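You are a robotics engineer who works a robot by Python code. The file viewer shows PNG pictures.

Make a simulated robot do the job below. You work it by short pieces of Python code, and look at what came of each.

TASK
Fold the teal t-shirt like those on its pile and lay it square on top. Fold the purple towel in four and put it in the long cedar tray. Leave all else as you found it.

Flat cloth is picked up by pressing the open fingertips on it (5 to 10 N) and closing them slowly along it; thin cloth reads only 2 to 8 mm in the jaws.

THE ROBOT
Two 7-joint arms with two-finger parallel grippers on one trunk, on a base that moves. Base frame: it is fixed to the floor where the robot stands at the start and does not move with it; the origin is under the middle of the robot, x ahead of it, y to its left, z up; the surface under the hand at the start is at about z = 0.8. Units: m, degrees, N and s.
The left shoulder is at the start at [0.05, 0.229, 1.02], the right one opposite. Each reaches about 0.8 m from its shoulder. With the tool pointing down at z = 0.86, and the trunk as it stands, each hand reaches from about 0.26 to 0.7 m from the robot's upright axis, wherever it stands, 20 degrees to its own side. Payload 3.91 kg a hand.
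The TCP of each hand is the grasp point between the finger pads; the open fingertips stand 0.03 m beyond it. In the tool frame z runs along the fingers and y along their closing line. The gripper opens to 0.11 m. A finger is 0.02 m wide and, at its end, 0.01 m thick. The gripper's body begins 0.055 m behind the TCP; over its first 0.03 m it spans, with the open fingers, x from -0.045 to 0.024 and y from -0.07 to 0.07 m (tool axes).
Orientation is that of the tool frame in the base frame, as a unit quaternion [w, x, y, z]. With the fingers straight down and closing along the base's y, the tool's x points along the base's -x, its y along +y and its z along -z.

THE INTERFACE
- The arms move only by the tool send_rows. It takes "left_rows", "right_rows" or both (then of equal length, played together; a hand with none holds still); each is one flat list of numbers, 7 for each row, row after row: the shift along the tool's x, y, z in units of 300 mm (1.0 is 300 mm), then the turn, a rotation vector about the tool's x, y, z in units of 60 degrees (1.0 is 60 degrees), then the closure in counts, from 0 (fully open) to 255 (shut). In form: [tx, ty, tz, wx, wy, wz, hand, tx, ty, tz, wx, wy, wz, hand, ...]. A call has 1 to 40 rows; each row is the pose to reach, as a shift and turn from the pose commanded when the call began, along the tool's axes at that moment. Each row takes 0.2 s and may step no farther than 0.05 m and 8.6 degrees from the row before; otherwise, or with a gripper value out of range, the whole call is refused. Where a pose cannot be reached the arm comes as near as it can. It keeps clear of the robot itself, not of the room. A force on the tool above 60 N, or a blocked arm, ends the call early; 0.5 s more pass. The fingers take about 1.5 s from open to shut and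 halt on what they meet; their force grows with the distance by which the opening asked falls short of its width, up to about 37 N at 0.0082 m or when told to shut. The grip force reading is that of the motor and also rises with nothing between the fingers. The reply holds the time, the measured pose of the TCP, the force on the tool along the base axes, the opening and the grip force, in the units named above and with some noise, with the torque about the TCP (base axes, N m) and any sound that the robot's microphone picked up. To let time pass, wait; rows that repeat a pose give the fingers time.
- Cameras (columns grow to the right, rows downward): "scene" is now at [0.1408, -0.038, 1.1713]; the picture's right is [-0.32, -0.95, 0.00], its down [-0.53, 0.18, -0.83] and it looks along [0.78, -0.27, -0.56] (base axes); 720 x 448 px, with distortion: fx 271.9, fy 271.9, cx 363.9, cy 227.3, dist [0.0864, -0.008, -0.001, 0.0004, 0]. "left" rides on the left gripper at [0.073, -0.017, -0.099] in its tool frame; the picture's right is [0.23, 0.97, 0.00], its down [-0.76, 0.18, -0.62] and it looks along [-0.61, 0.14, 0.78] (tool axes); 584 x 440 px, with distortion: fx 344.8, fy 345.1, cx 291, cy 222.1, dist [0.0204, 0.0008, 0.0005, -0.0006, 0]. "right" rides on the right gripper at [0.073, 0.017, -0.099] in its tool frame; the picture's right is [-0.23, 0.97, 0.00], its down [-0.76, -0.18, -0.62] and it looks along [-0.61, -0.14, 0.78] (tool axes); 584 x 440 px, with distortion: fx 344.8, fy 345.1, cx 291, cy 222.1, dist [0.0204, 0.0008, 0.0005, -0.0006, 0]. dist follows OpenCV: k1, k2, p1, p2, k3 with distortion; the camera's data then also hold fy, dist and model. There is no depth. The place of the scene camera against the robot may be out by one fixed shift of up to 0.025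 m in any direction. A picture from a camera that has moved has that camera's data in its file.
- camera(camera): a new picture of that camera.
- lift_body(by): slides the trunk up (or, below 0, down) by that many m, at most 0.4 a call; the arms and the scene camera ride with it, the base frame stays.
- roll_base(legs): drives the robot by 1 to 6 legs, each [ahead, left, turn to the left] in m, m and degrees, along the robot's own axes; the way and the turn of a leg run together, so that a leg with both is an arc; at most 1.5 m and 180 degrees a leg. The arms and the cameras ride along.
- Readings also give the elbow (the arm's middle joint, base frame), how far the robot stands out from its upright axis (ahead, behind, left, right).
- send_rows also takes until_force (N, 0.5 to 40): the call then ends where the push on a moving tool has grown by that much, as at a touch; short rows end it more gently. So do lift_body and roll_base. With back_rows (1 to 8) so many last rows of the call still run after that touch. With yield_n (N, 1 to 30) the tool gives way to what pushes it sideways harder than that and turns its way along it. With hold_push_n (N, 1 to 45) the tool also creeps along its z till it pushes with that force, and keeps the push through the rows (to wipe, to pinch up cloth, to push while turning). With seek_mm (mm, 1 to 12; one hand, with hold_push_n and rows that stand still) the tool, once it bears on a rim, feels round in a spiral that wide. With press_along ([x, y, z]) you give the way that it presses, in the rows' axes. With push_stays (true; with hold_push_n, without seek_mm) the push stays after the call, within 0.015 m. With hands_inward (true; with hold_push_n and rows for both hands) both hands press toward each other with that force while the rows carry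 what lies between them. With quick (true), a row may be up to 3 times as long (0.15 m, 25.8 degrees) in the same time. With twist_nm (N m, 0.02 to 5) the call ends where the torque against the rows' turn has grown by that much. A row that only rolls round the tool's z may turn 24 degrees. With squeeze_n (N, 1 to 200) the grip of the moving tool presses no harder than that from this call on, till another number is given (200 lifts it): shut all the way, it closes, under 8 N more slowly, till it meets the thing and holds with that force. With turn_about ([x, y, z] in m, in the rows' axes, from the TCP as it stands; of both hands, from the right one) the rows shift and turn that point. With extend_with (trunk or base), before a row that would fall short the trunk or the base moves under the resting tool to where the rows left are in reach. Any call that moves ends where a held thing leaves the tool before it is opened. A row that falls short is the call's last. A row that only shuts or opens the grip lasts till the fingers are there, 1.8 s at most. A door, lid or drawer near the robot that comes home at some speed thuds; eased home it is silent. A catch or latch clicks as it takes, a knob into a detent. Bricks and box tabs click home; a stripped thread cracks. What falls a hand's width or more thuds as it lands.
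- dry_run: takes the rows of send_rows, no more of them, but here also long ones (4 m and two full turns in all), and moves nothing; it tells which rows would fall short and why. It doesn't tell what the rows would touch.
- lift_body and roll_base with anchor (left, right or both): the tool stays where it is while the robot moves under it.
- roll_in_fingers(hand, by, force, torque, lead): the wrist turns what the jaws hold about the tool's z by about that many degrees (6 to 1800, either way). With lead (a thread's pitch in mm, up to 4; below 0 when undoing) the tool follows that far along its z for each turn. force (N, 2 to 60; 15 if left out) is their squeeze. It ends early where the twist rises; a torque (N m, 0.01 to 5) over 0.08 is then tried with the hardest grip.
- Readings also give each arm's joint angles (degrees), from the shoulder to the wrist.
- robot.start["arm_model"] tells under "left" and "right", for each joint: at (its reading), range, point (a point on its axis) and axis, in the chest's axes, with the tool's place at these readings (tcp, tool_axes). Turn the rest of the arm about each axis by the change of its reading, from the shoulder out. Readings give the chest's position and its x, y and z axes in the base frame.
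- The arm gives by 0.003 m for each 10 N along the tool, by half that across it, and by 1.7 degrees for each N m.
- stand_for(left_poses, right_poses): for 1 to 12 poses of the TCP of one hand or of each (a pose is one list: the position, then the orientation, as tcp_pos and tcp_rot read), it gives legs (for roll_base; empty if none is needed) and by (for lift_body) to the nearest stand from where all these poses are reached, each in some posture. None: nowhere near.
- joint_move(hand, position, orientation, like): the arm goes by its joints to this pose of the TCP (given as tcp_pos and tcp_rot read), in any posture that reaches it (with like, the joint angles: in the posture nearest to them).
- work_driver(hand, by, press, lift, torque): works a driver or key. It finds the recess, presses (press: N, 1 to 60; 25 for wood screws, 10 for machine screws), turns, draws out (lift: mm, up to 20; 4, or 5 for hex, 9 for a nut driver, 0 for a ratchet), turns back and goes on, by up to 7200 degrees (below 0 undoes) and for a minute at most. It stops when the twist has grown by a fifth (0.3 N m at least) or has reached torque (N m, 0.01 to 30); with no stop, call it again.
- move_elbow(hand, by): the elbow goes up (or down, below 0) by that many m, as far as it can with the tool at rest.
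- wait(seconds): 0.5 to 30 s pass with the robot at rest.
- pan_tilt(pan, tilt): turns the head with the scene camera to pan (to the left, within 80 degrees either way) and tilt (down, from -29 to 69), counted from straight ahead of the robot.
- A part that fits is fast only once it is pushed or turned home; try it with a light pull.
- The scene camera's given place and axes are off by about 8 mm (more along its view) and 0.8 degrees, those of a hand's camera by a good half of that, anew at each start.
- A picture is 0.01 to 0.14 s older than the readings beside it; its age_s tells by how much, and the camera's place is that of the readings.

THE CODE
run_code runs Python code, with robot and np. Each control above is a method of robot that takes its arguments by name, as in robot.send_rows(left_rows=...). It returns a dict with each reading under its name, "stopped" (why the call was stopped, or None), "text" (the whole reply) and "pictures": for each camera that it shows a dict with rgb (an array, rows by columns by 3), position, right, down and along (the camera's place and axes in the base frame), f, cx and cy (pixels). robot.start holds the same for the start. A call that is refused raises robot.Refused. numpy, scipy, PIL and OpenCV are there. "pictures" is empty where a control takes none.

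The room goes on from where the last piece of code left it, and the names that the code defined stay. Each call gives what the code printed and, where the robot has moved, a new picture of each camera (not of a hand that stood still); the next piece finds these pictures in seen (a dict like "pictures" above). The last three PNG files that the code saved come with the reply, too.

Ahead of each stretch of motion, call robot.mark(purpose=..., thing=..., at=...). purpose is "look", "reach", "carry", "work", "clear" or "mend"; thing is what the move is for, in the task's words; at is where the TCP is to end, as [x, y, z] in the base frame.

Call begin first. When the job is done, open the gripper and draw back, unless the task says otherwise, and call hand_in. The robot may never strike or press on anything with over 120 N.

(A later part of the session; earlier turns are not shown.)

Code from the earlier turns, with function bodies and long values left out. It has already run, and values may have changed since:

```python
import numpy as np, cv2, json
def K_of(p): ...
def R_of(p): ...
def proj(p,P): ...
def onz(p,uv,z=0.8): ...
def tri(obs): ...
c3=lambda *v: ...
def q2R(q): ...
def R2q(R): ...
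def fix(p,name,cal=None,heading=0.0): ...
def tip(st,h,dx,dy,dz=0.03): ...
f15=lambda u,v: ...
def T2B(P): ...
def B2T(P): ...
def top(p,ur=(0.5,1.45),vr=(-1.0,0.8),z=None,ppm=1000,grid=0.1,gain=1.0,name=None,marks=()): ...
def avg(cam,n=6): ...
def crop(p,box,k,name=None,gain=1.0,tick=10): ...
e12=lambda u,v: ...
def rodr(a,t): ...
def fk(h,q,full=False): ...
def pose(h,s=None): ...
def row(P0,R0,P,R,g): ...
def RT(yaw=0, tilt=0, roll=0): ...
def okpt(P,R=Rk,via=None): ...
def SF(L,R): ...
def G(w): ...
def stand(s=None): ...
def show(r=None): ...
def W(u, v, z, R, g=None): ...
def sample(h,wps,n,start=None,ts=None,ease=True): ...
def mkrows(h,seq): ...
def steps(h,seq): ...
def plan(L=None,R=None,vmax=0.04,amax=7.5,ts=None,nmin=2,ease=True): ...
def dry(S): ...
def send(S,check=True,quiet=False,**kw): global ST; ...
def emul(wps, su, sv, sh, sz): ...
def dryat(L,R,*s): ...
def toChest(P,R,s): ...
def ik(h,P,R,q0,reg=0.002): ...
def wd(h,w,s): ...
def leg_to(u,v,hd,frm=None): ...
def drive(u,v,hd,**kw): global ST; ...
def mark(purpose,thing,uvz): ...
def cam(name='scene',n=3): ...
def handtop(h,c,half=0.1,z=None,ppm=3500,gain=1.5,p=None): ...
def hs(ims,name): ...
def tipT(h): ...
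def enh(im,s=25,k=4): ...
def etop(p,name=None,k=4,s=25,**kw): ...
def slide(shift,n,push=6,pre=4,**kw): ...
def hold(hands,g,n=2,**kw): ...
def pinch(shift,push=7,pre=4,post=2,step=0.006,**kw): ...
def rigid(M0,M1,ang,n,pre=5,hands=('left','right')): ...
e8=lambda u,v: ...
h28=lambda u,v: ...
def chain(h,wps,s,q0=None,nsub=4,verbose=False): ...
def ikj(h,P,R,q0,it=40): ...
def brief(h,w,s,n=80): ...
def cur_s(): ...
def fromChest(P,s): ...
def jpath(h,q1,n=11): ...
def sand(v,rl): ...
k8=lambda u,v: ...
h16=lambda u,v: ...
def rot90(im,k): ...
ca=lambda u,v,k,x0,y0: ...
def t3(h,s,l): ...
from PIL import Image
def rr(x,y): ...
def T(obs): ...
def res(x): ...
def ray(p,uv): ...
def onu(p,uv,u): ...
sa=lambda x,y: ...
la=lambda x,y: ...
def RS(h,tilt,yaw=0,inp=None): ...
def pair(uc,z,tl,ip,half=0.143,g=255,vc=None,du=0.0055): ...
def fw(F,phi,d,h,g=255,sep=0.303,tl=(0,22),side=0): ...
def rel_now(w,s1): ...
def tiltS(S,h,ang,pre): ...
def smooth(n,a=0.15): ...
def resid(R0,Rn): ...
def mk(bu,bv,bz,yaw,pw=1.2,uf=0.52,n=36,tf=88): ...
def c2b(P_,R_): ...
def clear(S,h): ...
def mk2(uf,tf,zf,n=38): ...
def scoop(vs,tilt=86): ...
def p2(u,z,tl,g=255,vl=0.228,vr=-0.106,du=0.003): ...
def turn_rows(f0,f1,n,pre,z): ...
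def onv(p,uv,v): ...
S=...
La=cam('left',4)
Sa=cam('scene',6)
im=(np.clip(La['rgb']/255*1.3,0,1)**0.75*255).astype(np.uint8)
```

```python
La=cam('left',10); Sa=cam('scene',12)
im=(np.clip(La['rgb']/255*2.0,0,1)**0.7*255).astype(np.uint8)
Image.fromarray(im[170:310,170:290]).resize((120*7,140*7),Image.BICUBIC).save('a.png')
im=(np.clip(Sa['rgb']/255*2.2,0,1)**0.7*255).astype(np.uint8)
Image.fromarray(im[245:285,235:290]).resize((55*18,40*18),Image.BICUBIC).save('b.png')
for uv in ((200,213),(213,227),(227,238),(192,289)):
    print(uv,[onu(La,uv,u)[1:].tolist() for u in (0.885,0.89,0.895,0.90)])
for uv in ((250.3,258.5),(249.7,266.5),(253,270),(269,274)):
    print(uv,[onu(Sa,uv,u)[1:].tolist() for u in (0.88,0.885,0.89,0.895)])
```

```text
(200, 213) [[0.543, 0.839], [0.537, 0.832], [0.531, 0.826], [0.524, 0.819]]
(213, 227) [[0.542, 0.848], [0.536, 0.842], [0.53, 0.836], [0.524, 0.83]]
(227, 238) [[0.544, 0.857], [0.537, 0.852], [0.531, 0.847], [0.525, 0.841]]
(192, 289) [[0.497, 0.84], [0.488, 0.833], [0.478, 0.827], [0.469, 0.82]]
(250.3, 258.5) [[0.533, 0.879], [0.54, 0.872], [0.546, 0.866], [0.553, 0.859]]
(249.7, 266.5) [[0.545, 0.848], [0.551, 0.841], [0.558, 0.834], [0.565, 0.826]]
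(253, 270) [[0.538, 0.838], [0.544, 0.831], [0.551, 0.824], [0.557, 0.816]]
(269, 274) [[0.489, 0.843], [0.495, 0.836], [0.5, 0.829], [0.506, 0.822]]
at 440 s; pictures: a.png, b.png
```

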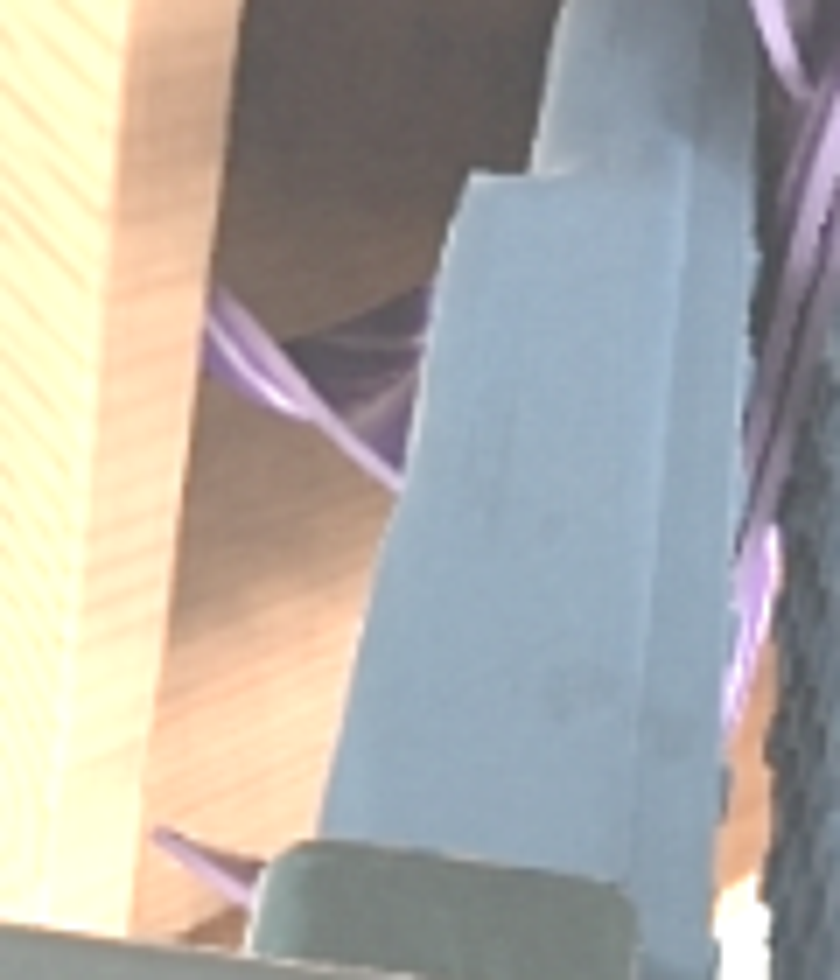

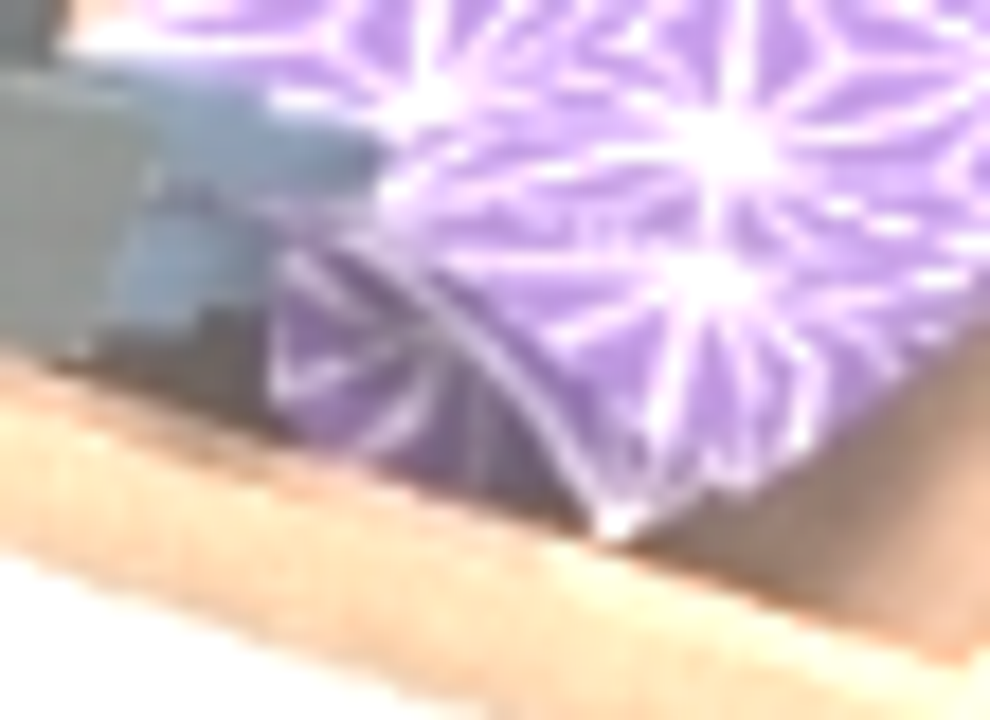

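```python
S=plan(L=[W(0.917,0.580,0.848,RT(1,40,90),255),W(0.922,0.595,0.839,RT(0,34,90),255)],vmax=0.009,amax=3)
mark('carry','purple towel',[0.905,0.595,0.864])
send(S)
La=cam('left',6); Sa=cam('scene',8)
im=(np.clip(La['rgb']/255*1.6,0,1)**0.7*255).astype(np.uint8)
Image.fromarray(im[0:320,100:400]).resize((300*3,320*3),Image.LANCZOS).save('a.png')
crop(Sa,(210,185,345,295),8,'b.png',gain=1.7)
```

```text
t 442.3 stopped None stand [ 0.42   0.058 -8.8  ] chest z 1.1828 out [0.51, 0.3, 0.69, 0.58]
  left tcp [0.9044 0.5948 0.8631] tip [0.9212 0.5948 0.8383] F [-0.2 -0.1  0.4] w 0.0043 gf 36.8 q [62.1, 94.8, -95.5, 89.0, 90.9, -22.7, -86.2]
  right tcp [ 0.8266 -0.2799  1.0922] tip [ 0.8493 -0.2832  1.0729] F [-1.6  0.4  1.2] w 0.0792 gf 0.1 q [55.0, 70.1, -43.8, 136.7, 48.4, -80.9, -21.7]
  > left joints allow a turn about the tool's z of: [80.0, -260.0]
at 442 s; pictures: scene, left, a.png, b.png
```

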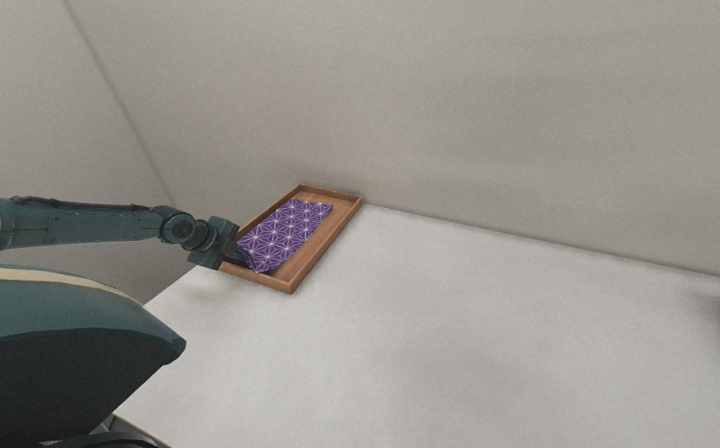

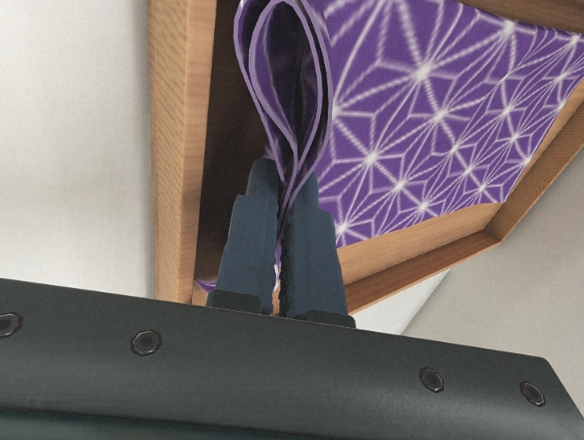

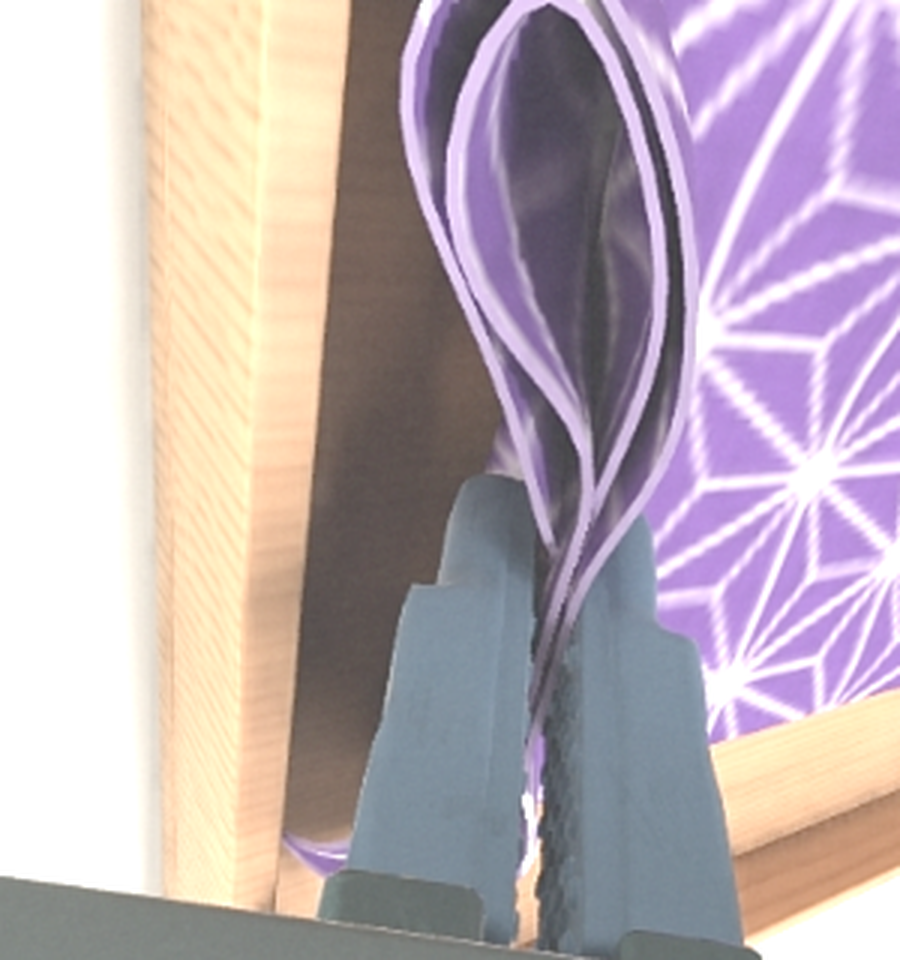

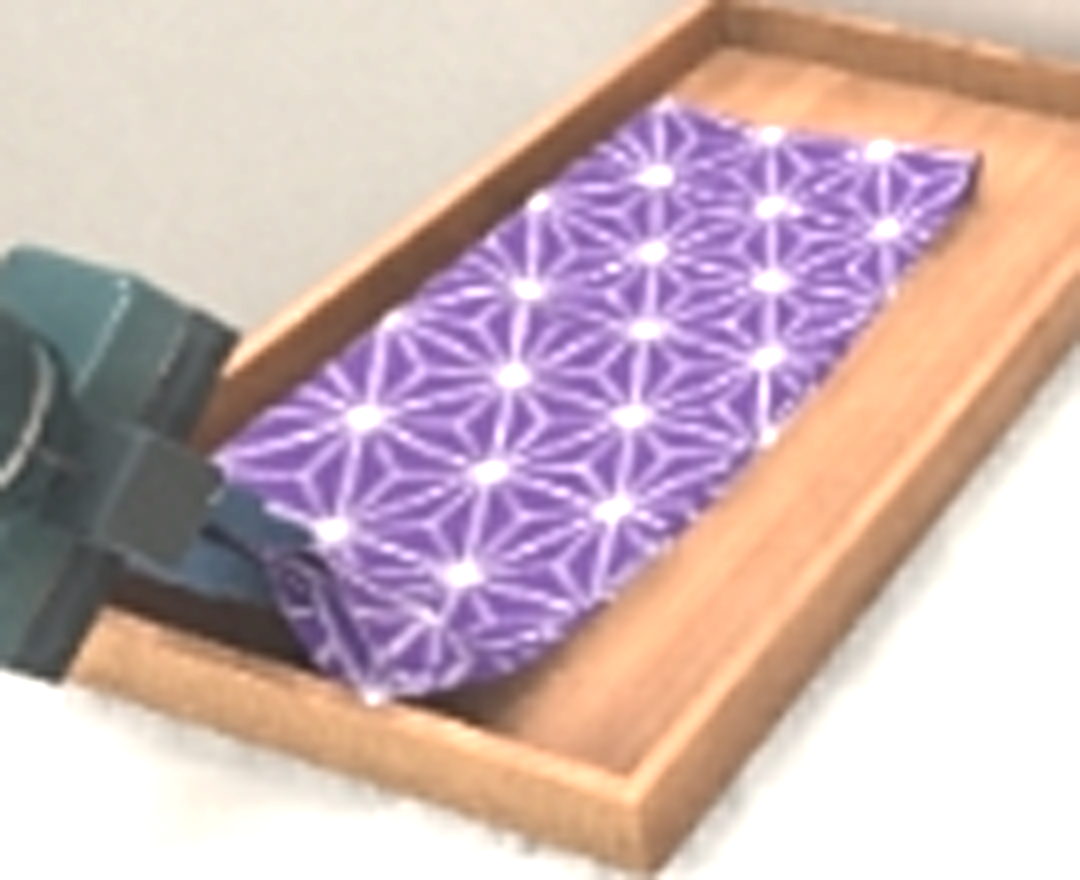

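```python
R_=RT(0,33,90)
S0={'left':[W(0.922,0.595,0.842,R_,G(0.014)),W(0.922,0.595,0.843,R_,G(0.016)),W(0.921,0.595,0.845,R_,G(0.018)),W(0.915,0.595,0.854,R_,G(0.018)),W(0.906,0.595,0.867,R_,G(0.02)),W(0.896,0.595,0.882,R_,G(0.022)),W(0.889,0.594,0.899,R_,G(0.03)),W(0.888,0.592,0.917,RT(0,33,85),G(0.04)),W(0.893,0.59,0.932,RT(0,33,78),G(0.05)),W(0.90,0.588,0.94,RT(0,33,72),G(0.06))]}
mark('clear','purple towel',[0.884,0.588,0.965])
send(S0)
La=cam('left',4); Sa=cam('scene',8)
crop(Sa,(200,185,345,295),7,'b.png',gain=1.5)
top(Sa,ur=(0.8,1.4),vr=(0.3,0.8),ppm=1500,grid=0.05,name='c.png',gain=1.2,z=0.818)
```

```text
t 444.7 stopped None stand [ 0.42   0.058 -8.8  ] chest z 1.1833 out [0.51, 0.3, 0.67, 0.58]
  left tcp [0.8841 0.5881 0.965 ] tip [0.9003 0.5879 0.9398] F [0.  0.  0.4] w 0.0598 gf 0.1 q [69.1, 105.7, -85.3, 100.2, 90.6, -41.1, -67.6]
  right tcp [ 0.8267 -0.2799  1.092 ] tip [ 0.8494 -0.2832  1.0727] F [-1.7  0.3  1.1] w 0.0792 gf 0.0 q [54.9, 70.1, -43.8, 136.7, 48.3, -80.8, -21.7]
  > left joints allow a turn about the tool's z of: [100.0, -240.0]
at 445 s; pictures: scene, left, b.png, c.png
```

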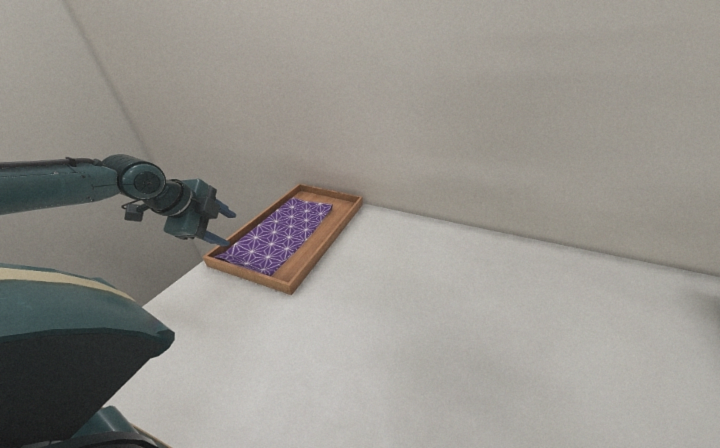

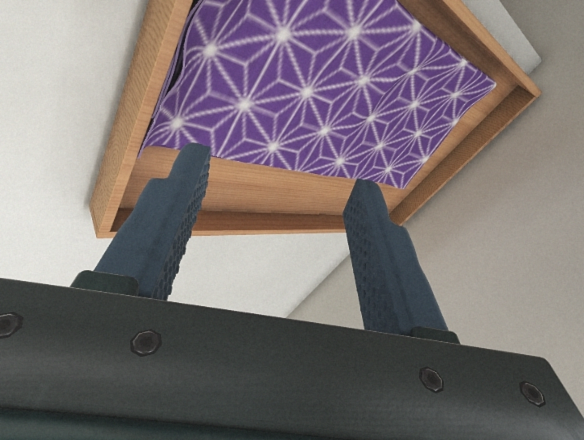

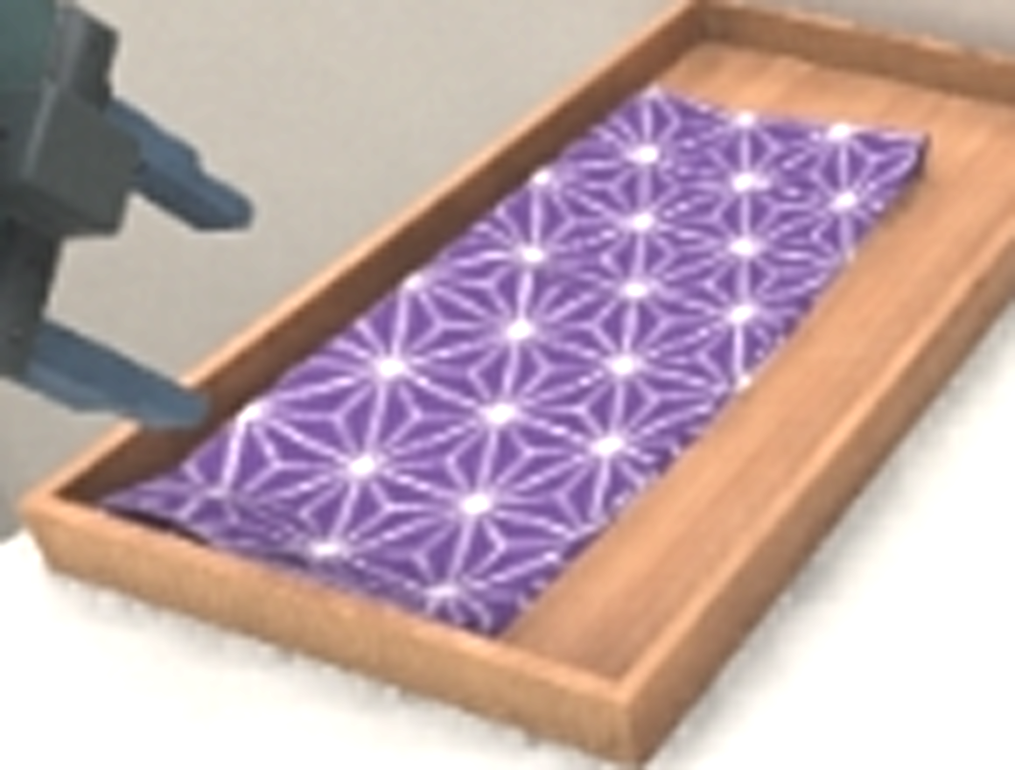

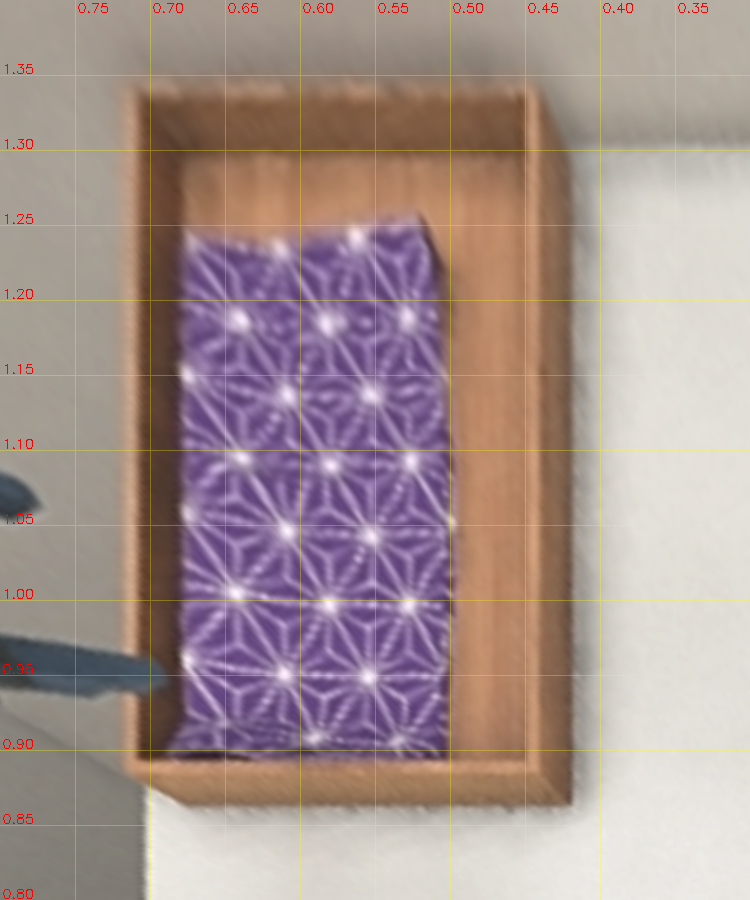

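```python
go=G(0.085)
S=plan(L=[W(1.0,0.59,0.905,RT(0,34,25),go),W(1.065,0.59,0.855,RT(0,35,2),go),W(1.078,0.59,0.828,RT(0,35,0),go)],vmax=0.028,amax=7)
mark('reach','purple towel',[1.061,0.59,0.853])
send(S,quiet=True)
t0=tipT('left'); R_=RT(0,35,0)
rows=[W(*t0,R_,go)]*6+[W(t0[0]+0.032*f,t0[1]-0.024*f,t0[2],R_,go) for f in smooth(7,0.3)]
mark('work','purple towel',[1.097,0.566,0.843])
send({'left':rows},hold_push_n=4)
Sa=cam('scene',6)
top(Sa,ur=(0.8,1.4),vr=(0.3,0.8),ppm=1500,grid=0.05,name='c.png',gain=1.2,z=0.818)
```

```text
t 451.5 stopped None stand [ 0.42   0.058 -8.8  ] chest z 1.1833 out [0.62, 0.3, 0.66, 0.58]
  left tcp [1.0963 0.5666 0.847 ] tip [1.1136 0.5665 0.8225] F [-0.4  0.3  0.9] w 0.0836 gf 0.0 q [62.8, 55.4, -78.4, 36.5, 101.2, -37.3, -18.7]
  right tcp [ 0.8267 -0.2798  1.0922] tip [ 0.8494 -0.2832  1.0729] F [-1.5  0.4  1.2] w 0.0792 gf 0.1 q [54.9, 70.1, -43.8, 136.7, 48.3, -80.8, -21.7]
  > left joints allow a turn about the tool's z of: [150.0, -190.0]
at 452 s; pictures: scene, left, c.png
```

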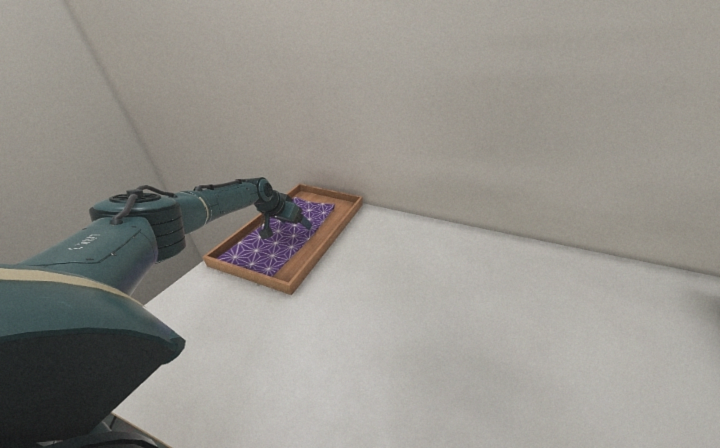

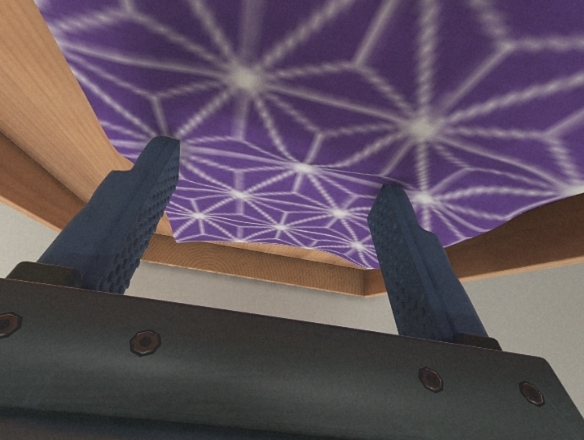

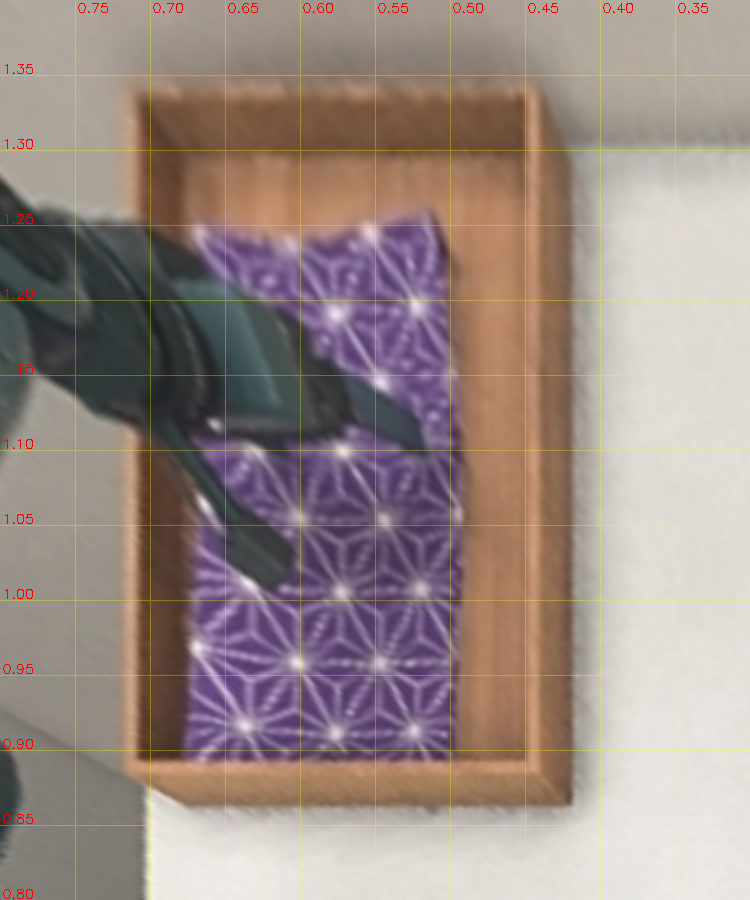

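```python
t0=tipT('left'); R_=RT(0,35,0); z_=t0[2]-0.004
rows=[W(t0[0],t0[1],t0[2]-0.002,R_,go)]+[W(t0[0],t0[1],z_,R_,go)]*5+[W(t0[0]+0.018*f,t0[1]-0.018*f,z_,R_,go) for f in smooth(6,0.3)]
send({'left':rows},hold_push_n=5)
Sa=cam('scene',6)
top(Sa,ur=(0.8,1.4),vr=(0.3,0.8),ppm=1500,grid=0.05,name='c.png',gain=1.2,z=0.818)
```

```text
t 454.3 stopped None stand [ 0.42   0.058 -8.8  ] chest z 1.1832 out [0.64, 0.3, 0.65, 0.58]
  left tcp [1.1126 0.5491 0.846 ] tip [1.1299 0.549  0.8215] F [-0.9  0.7  2.1] w 0.0836 gf 0.1 q [64.1, 51.0, -78.1, 31.9, 100.1, -37.9, -18.7]
  right tcp [ 0.8264 -0.2799  1.0923] tip [ 0.8491 -0.2833  1.073 ] F [-1.6  0.4  1.1] w 0.0792 gf 0.1 q [54.9, 70.1, -43.8, 136.7, 48.3, -80.8, -21.7]
  > left joints allow a turn about the tool's z of: [150.0, -190.0]
at 454 s; pictures: scene, left, c.png
```

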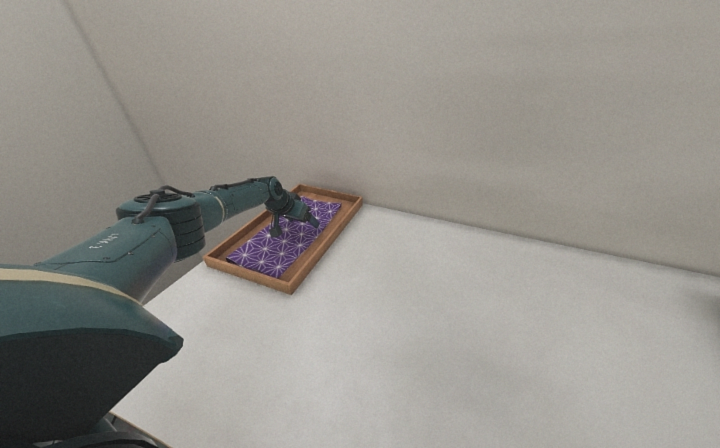

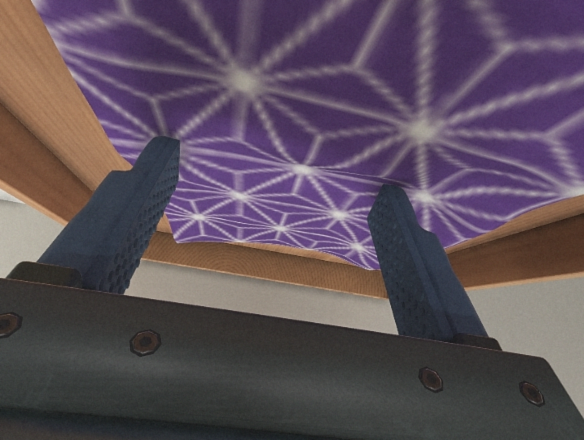

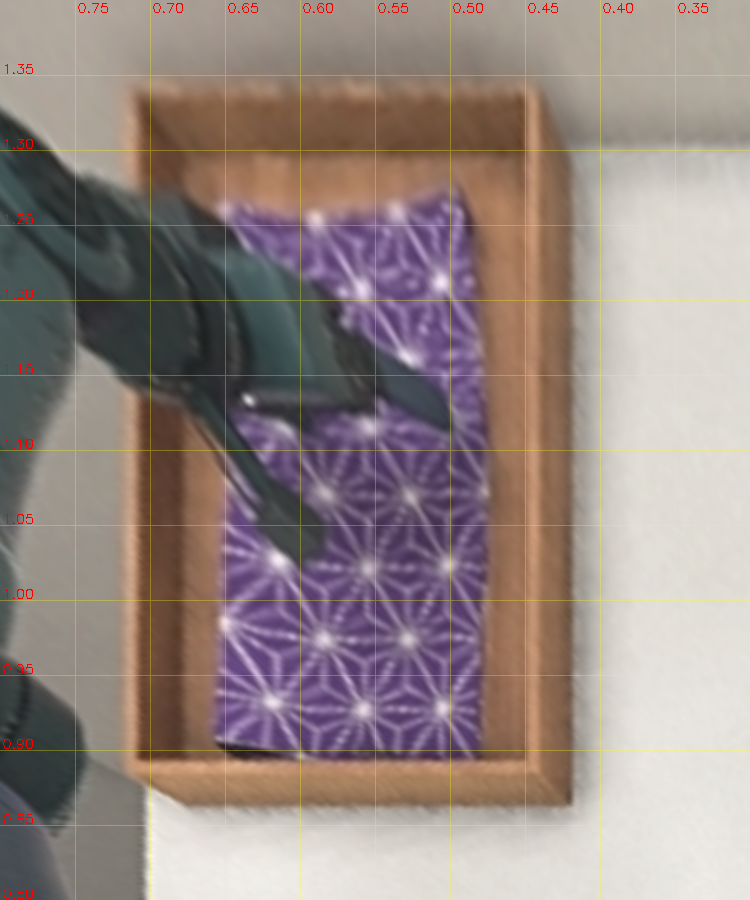

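```python
S=plan(L=[W(1.118,0.549,0.86,RT(0,35,0),go),W(1.01,0.55,0.95,RT(0,22,0),G(0.10)),W(0.865,0.55,1.0,RT(0,8,0),0)],vmax=0.032)
mark('clear','purple towel',[0.861,0.55,1.03])
send(S)
La=cam('left',6); Sa=cam('scene',8)
Image.fromarray(np.clip(La['rgb']*1.15,0,255).astype(np.uint8)[0:320,60:520]).resize((460*3,320*3),Image.LANCZOS).save('a.png')
crop(Sa,(195,175,375,305),6,'b.png',gain=1.4)
top(Sa,ur=(0.8,1.4),vr=(0.3,0.8),ppm=1500,grid=0.05,name='c.png',gain=1.2,z=0.818)
```

```text
t 458.1 stopped None stand [ 0.42   0.058 -8.8  ] chest z 1.183 out [0.51, 0.3, 0.62, 0.58]
  left tcp [0.8624 0.5484 1.0309] tip [0.8665 0.5485 1.0012] F [0.5 0.  0.2] w 0.1097 gf 0.2 q [87.0, 95.9, -80.8, 97.9, 89.4, -88.5, 11.1]
  right tcp [ 0.8266 -0.28    1.0924] tip [ 0.8493 -0.2833  1.0731] F [-1.8  0.3  1.1] w 0.0792 gf 0.0 q [55.8, 70.4, -44.8, 136.7, 48.4, -80.6, -21.4]
  > left joints allow a turn about the tool's z of: [180.0, -160.0]
at 458 s; pictures: scene, left, a.png, b.png, c.png
```

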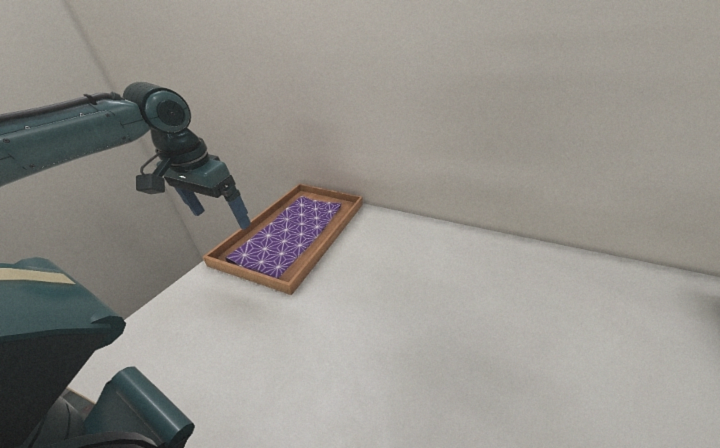

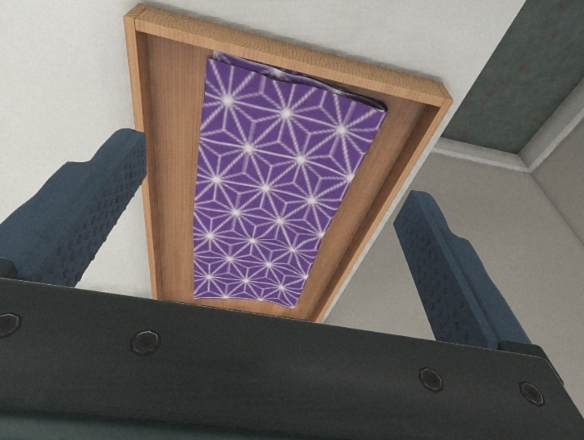

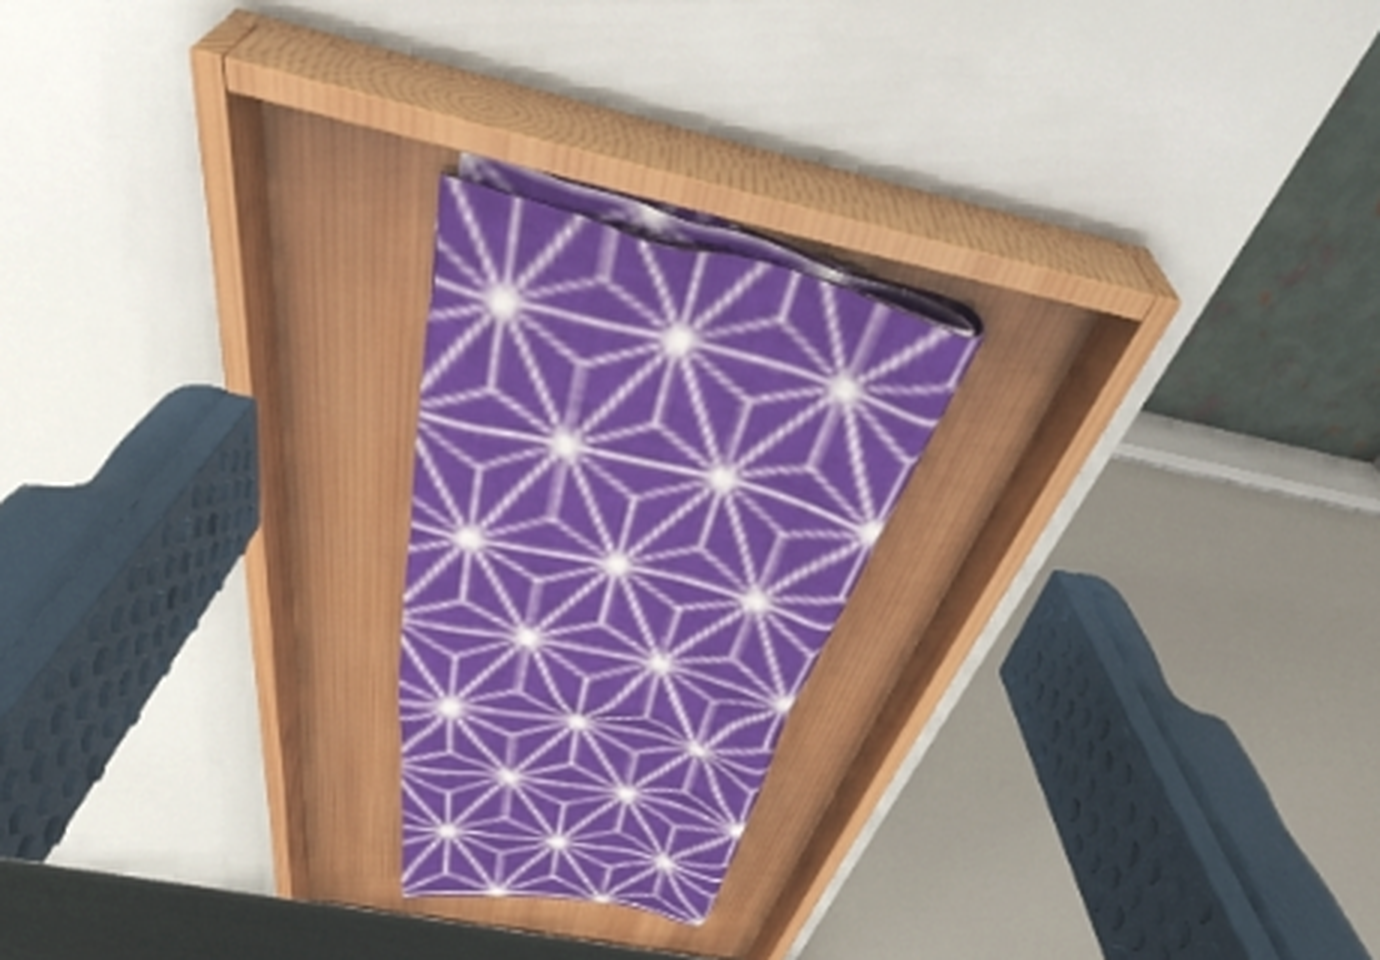

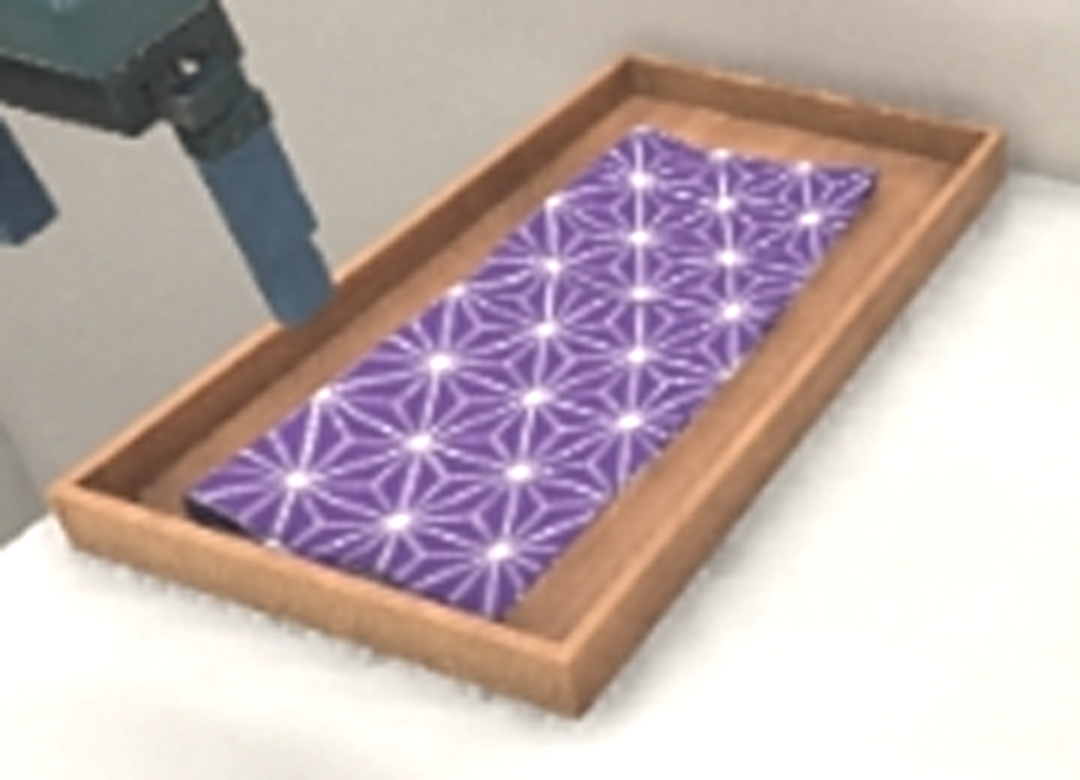

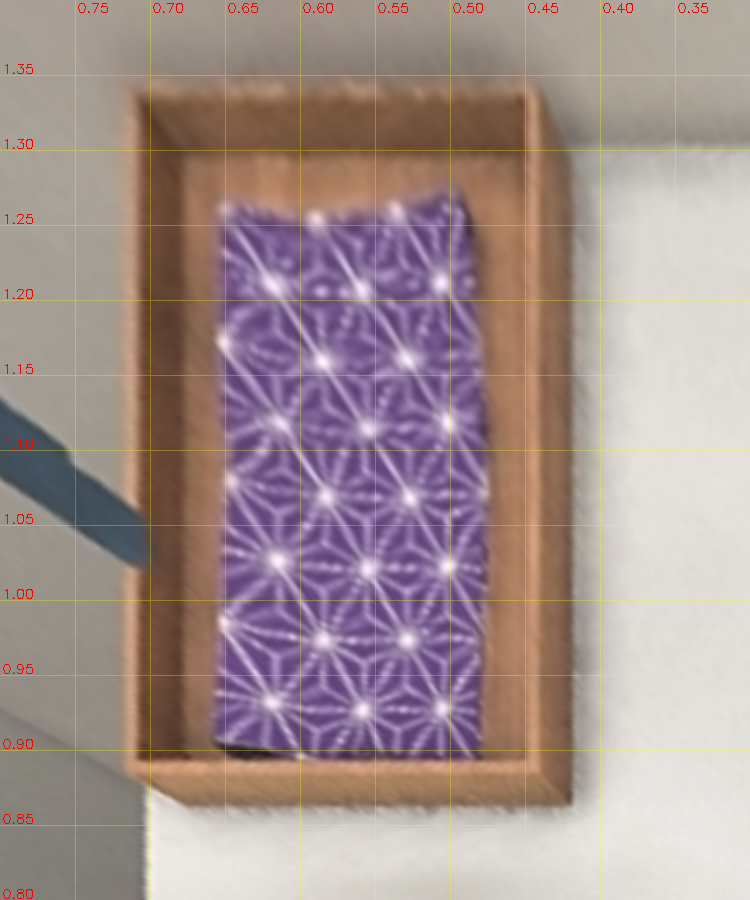

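```python
mark('clear','purple towel',[0.50,0.53,1.03])
drive(0.08,0.0,-4)
S=plan(L=[W(0.46,0.30,0.98,RT(0,15,0),0)],R=[W(0.46,-0.31,1.0,RT(0,35,-60),0)],vmax=0.035)
print(dry(S))
send(S)
ST=robot.pan_tilt(pan=0,tilt=35)
Sa=cam('scene',8)
Image.fromarray(np.clip(Sa['rgb']*1.2,0,255).astype(np.uint8)).resize((1440,896),Image.LANCZOS).save('a.png')
top(Sa,ur=(0.75,1.4),vr=(-0.85,-0.3),ppm=1400,grid=0.05,name='c.png',gain=1.5,z=0.86)
```

```text
t 460.6 stopped None stand [ 7.9e-02  1.0e-03 -4.6e+00] chest z 1.1829 out [0.51, 0.3, 0.62, 0.58]
  left tcp [0.4815 0.5261 1.0308] tip [0.4856 0.5265 1.0011] F [ 0.  -0.1  0.4] w 0.1097 gf 0.1 q [86.9, 96.0, -80.7, 98.1, 89.5, -88.5, 11.2]
  right tcp [ 0.5074 -0.3017  1.0923] tip [ 0.5303 -0.3033  1.073 ] F [-1.6  0.2  1.2] w 0.0792 gf 0.0 q [55.8, 70.4, -44.8, 136.7, 48.5, -80.5, -21.4]
every row is in reach
t 463.4 stopped None stand [ 7.9e-02  1.0e-03 -4.6e+00] chest z 1.1829 out [0.46, 0.3, 0.6, 0.6]
  left tcp [0.4522 0.2999 1.0087] tip [0.4598 0.2998 0.9797] F [ 0.2 -0.2  0.6] w 0.1097 gf 0.1 q [81.0, 85.7, -78.5, 135.3, 79.5, -83.7, 54.7]
  right tcp [ 0.4424 -0.3103  1.0246] tip [ 0.4595 -0.3104  1.    ] F [-1.1  0.1  0.9] w 0.1086 gf 0.0 q [45.8, 81.4, -44.4, 141.6, 59.3, -75.1, -4.6]
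  > left joints allow a turn about the tool's z of: [220.0, -110.0]
  > right joints allow a turn about the tool's z of: [210.0, -170.0]
at 465 s; pictures: scene, right, left, a.png, c.png
```

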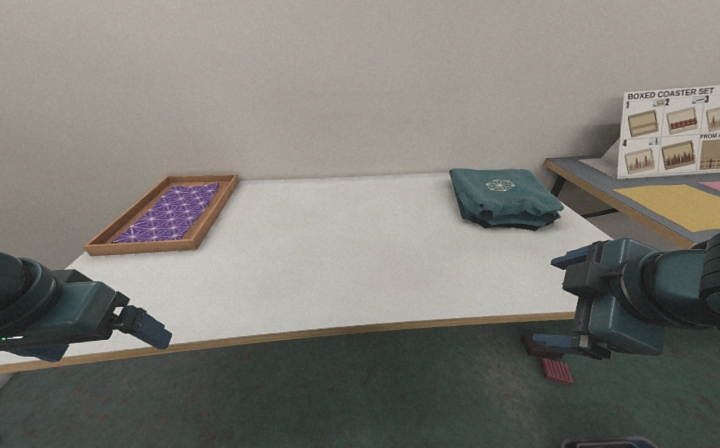

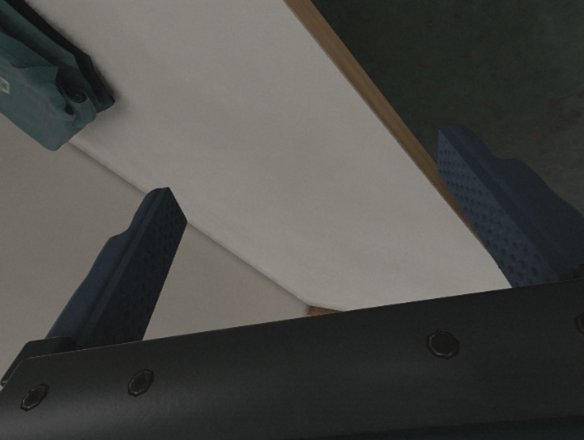

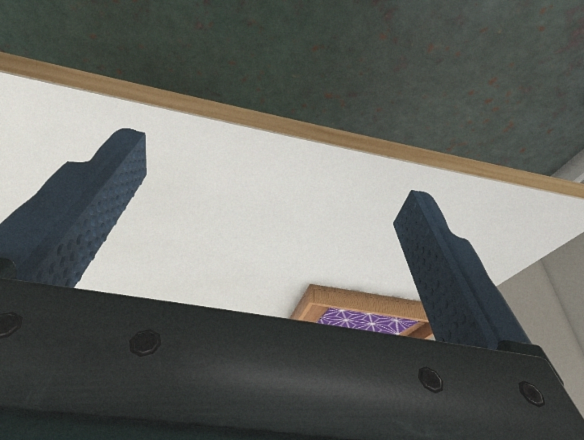

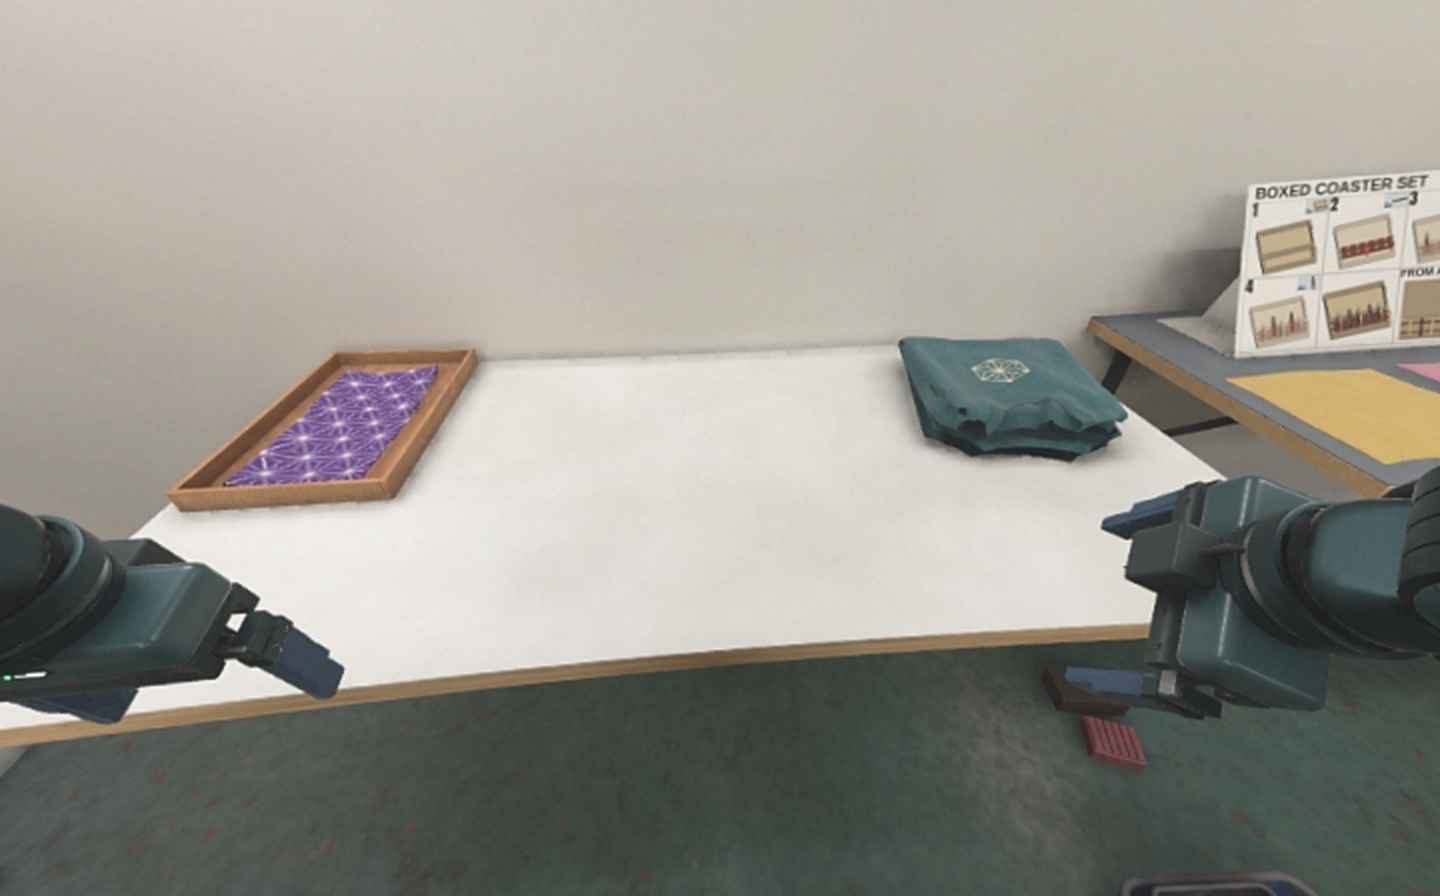

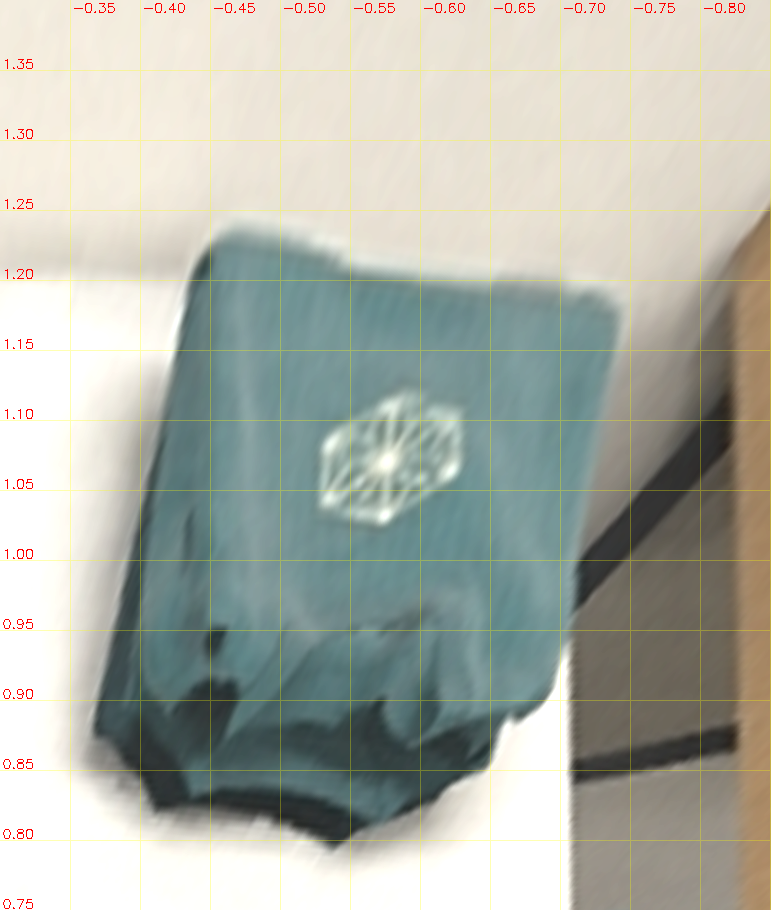

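Request:
hand_in()

```text
Handed in.
```

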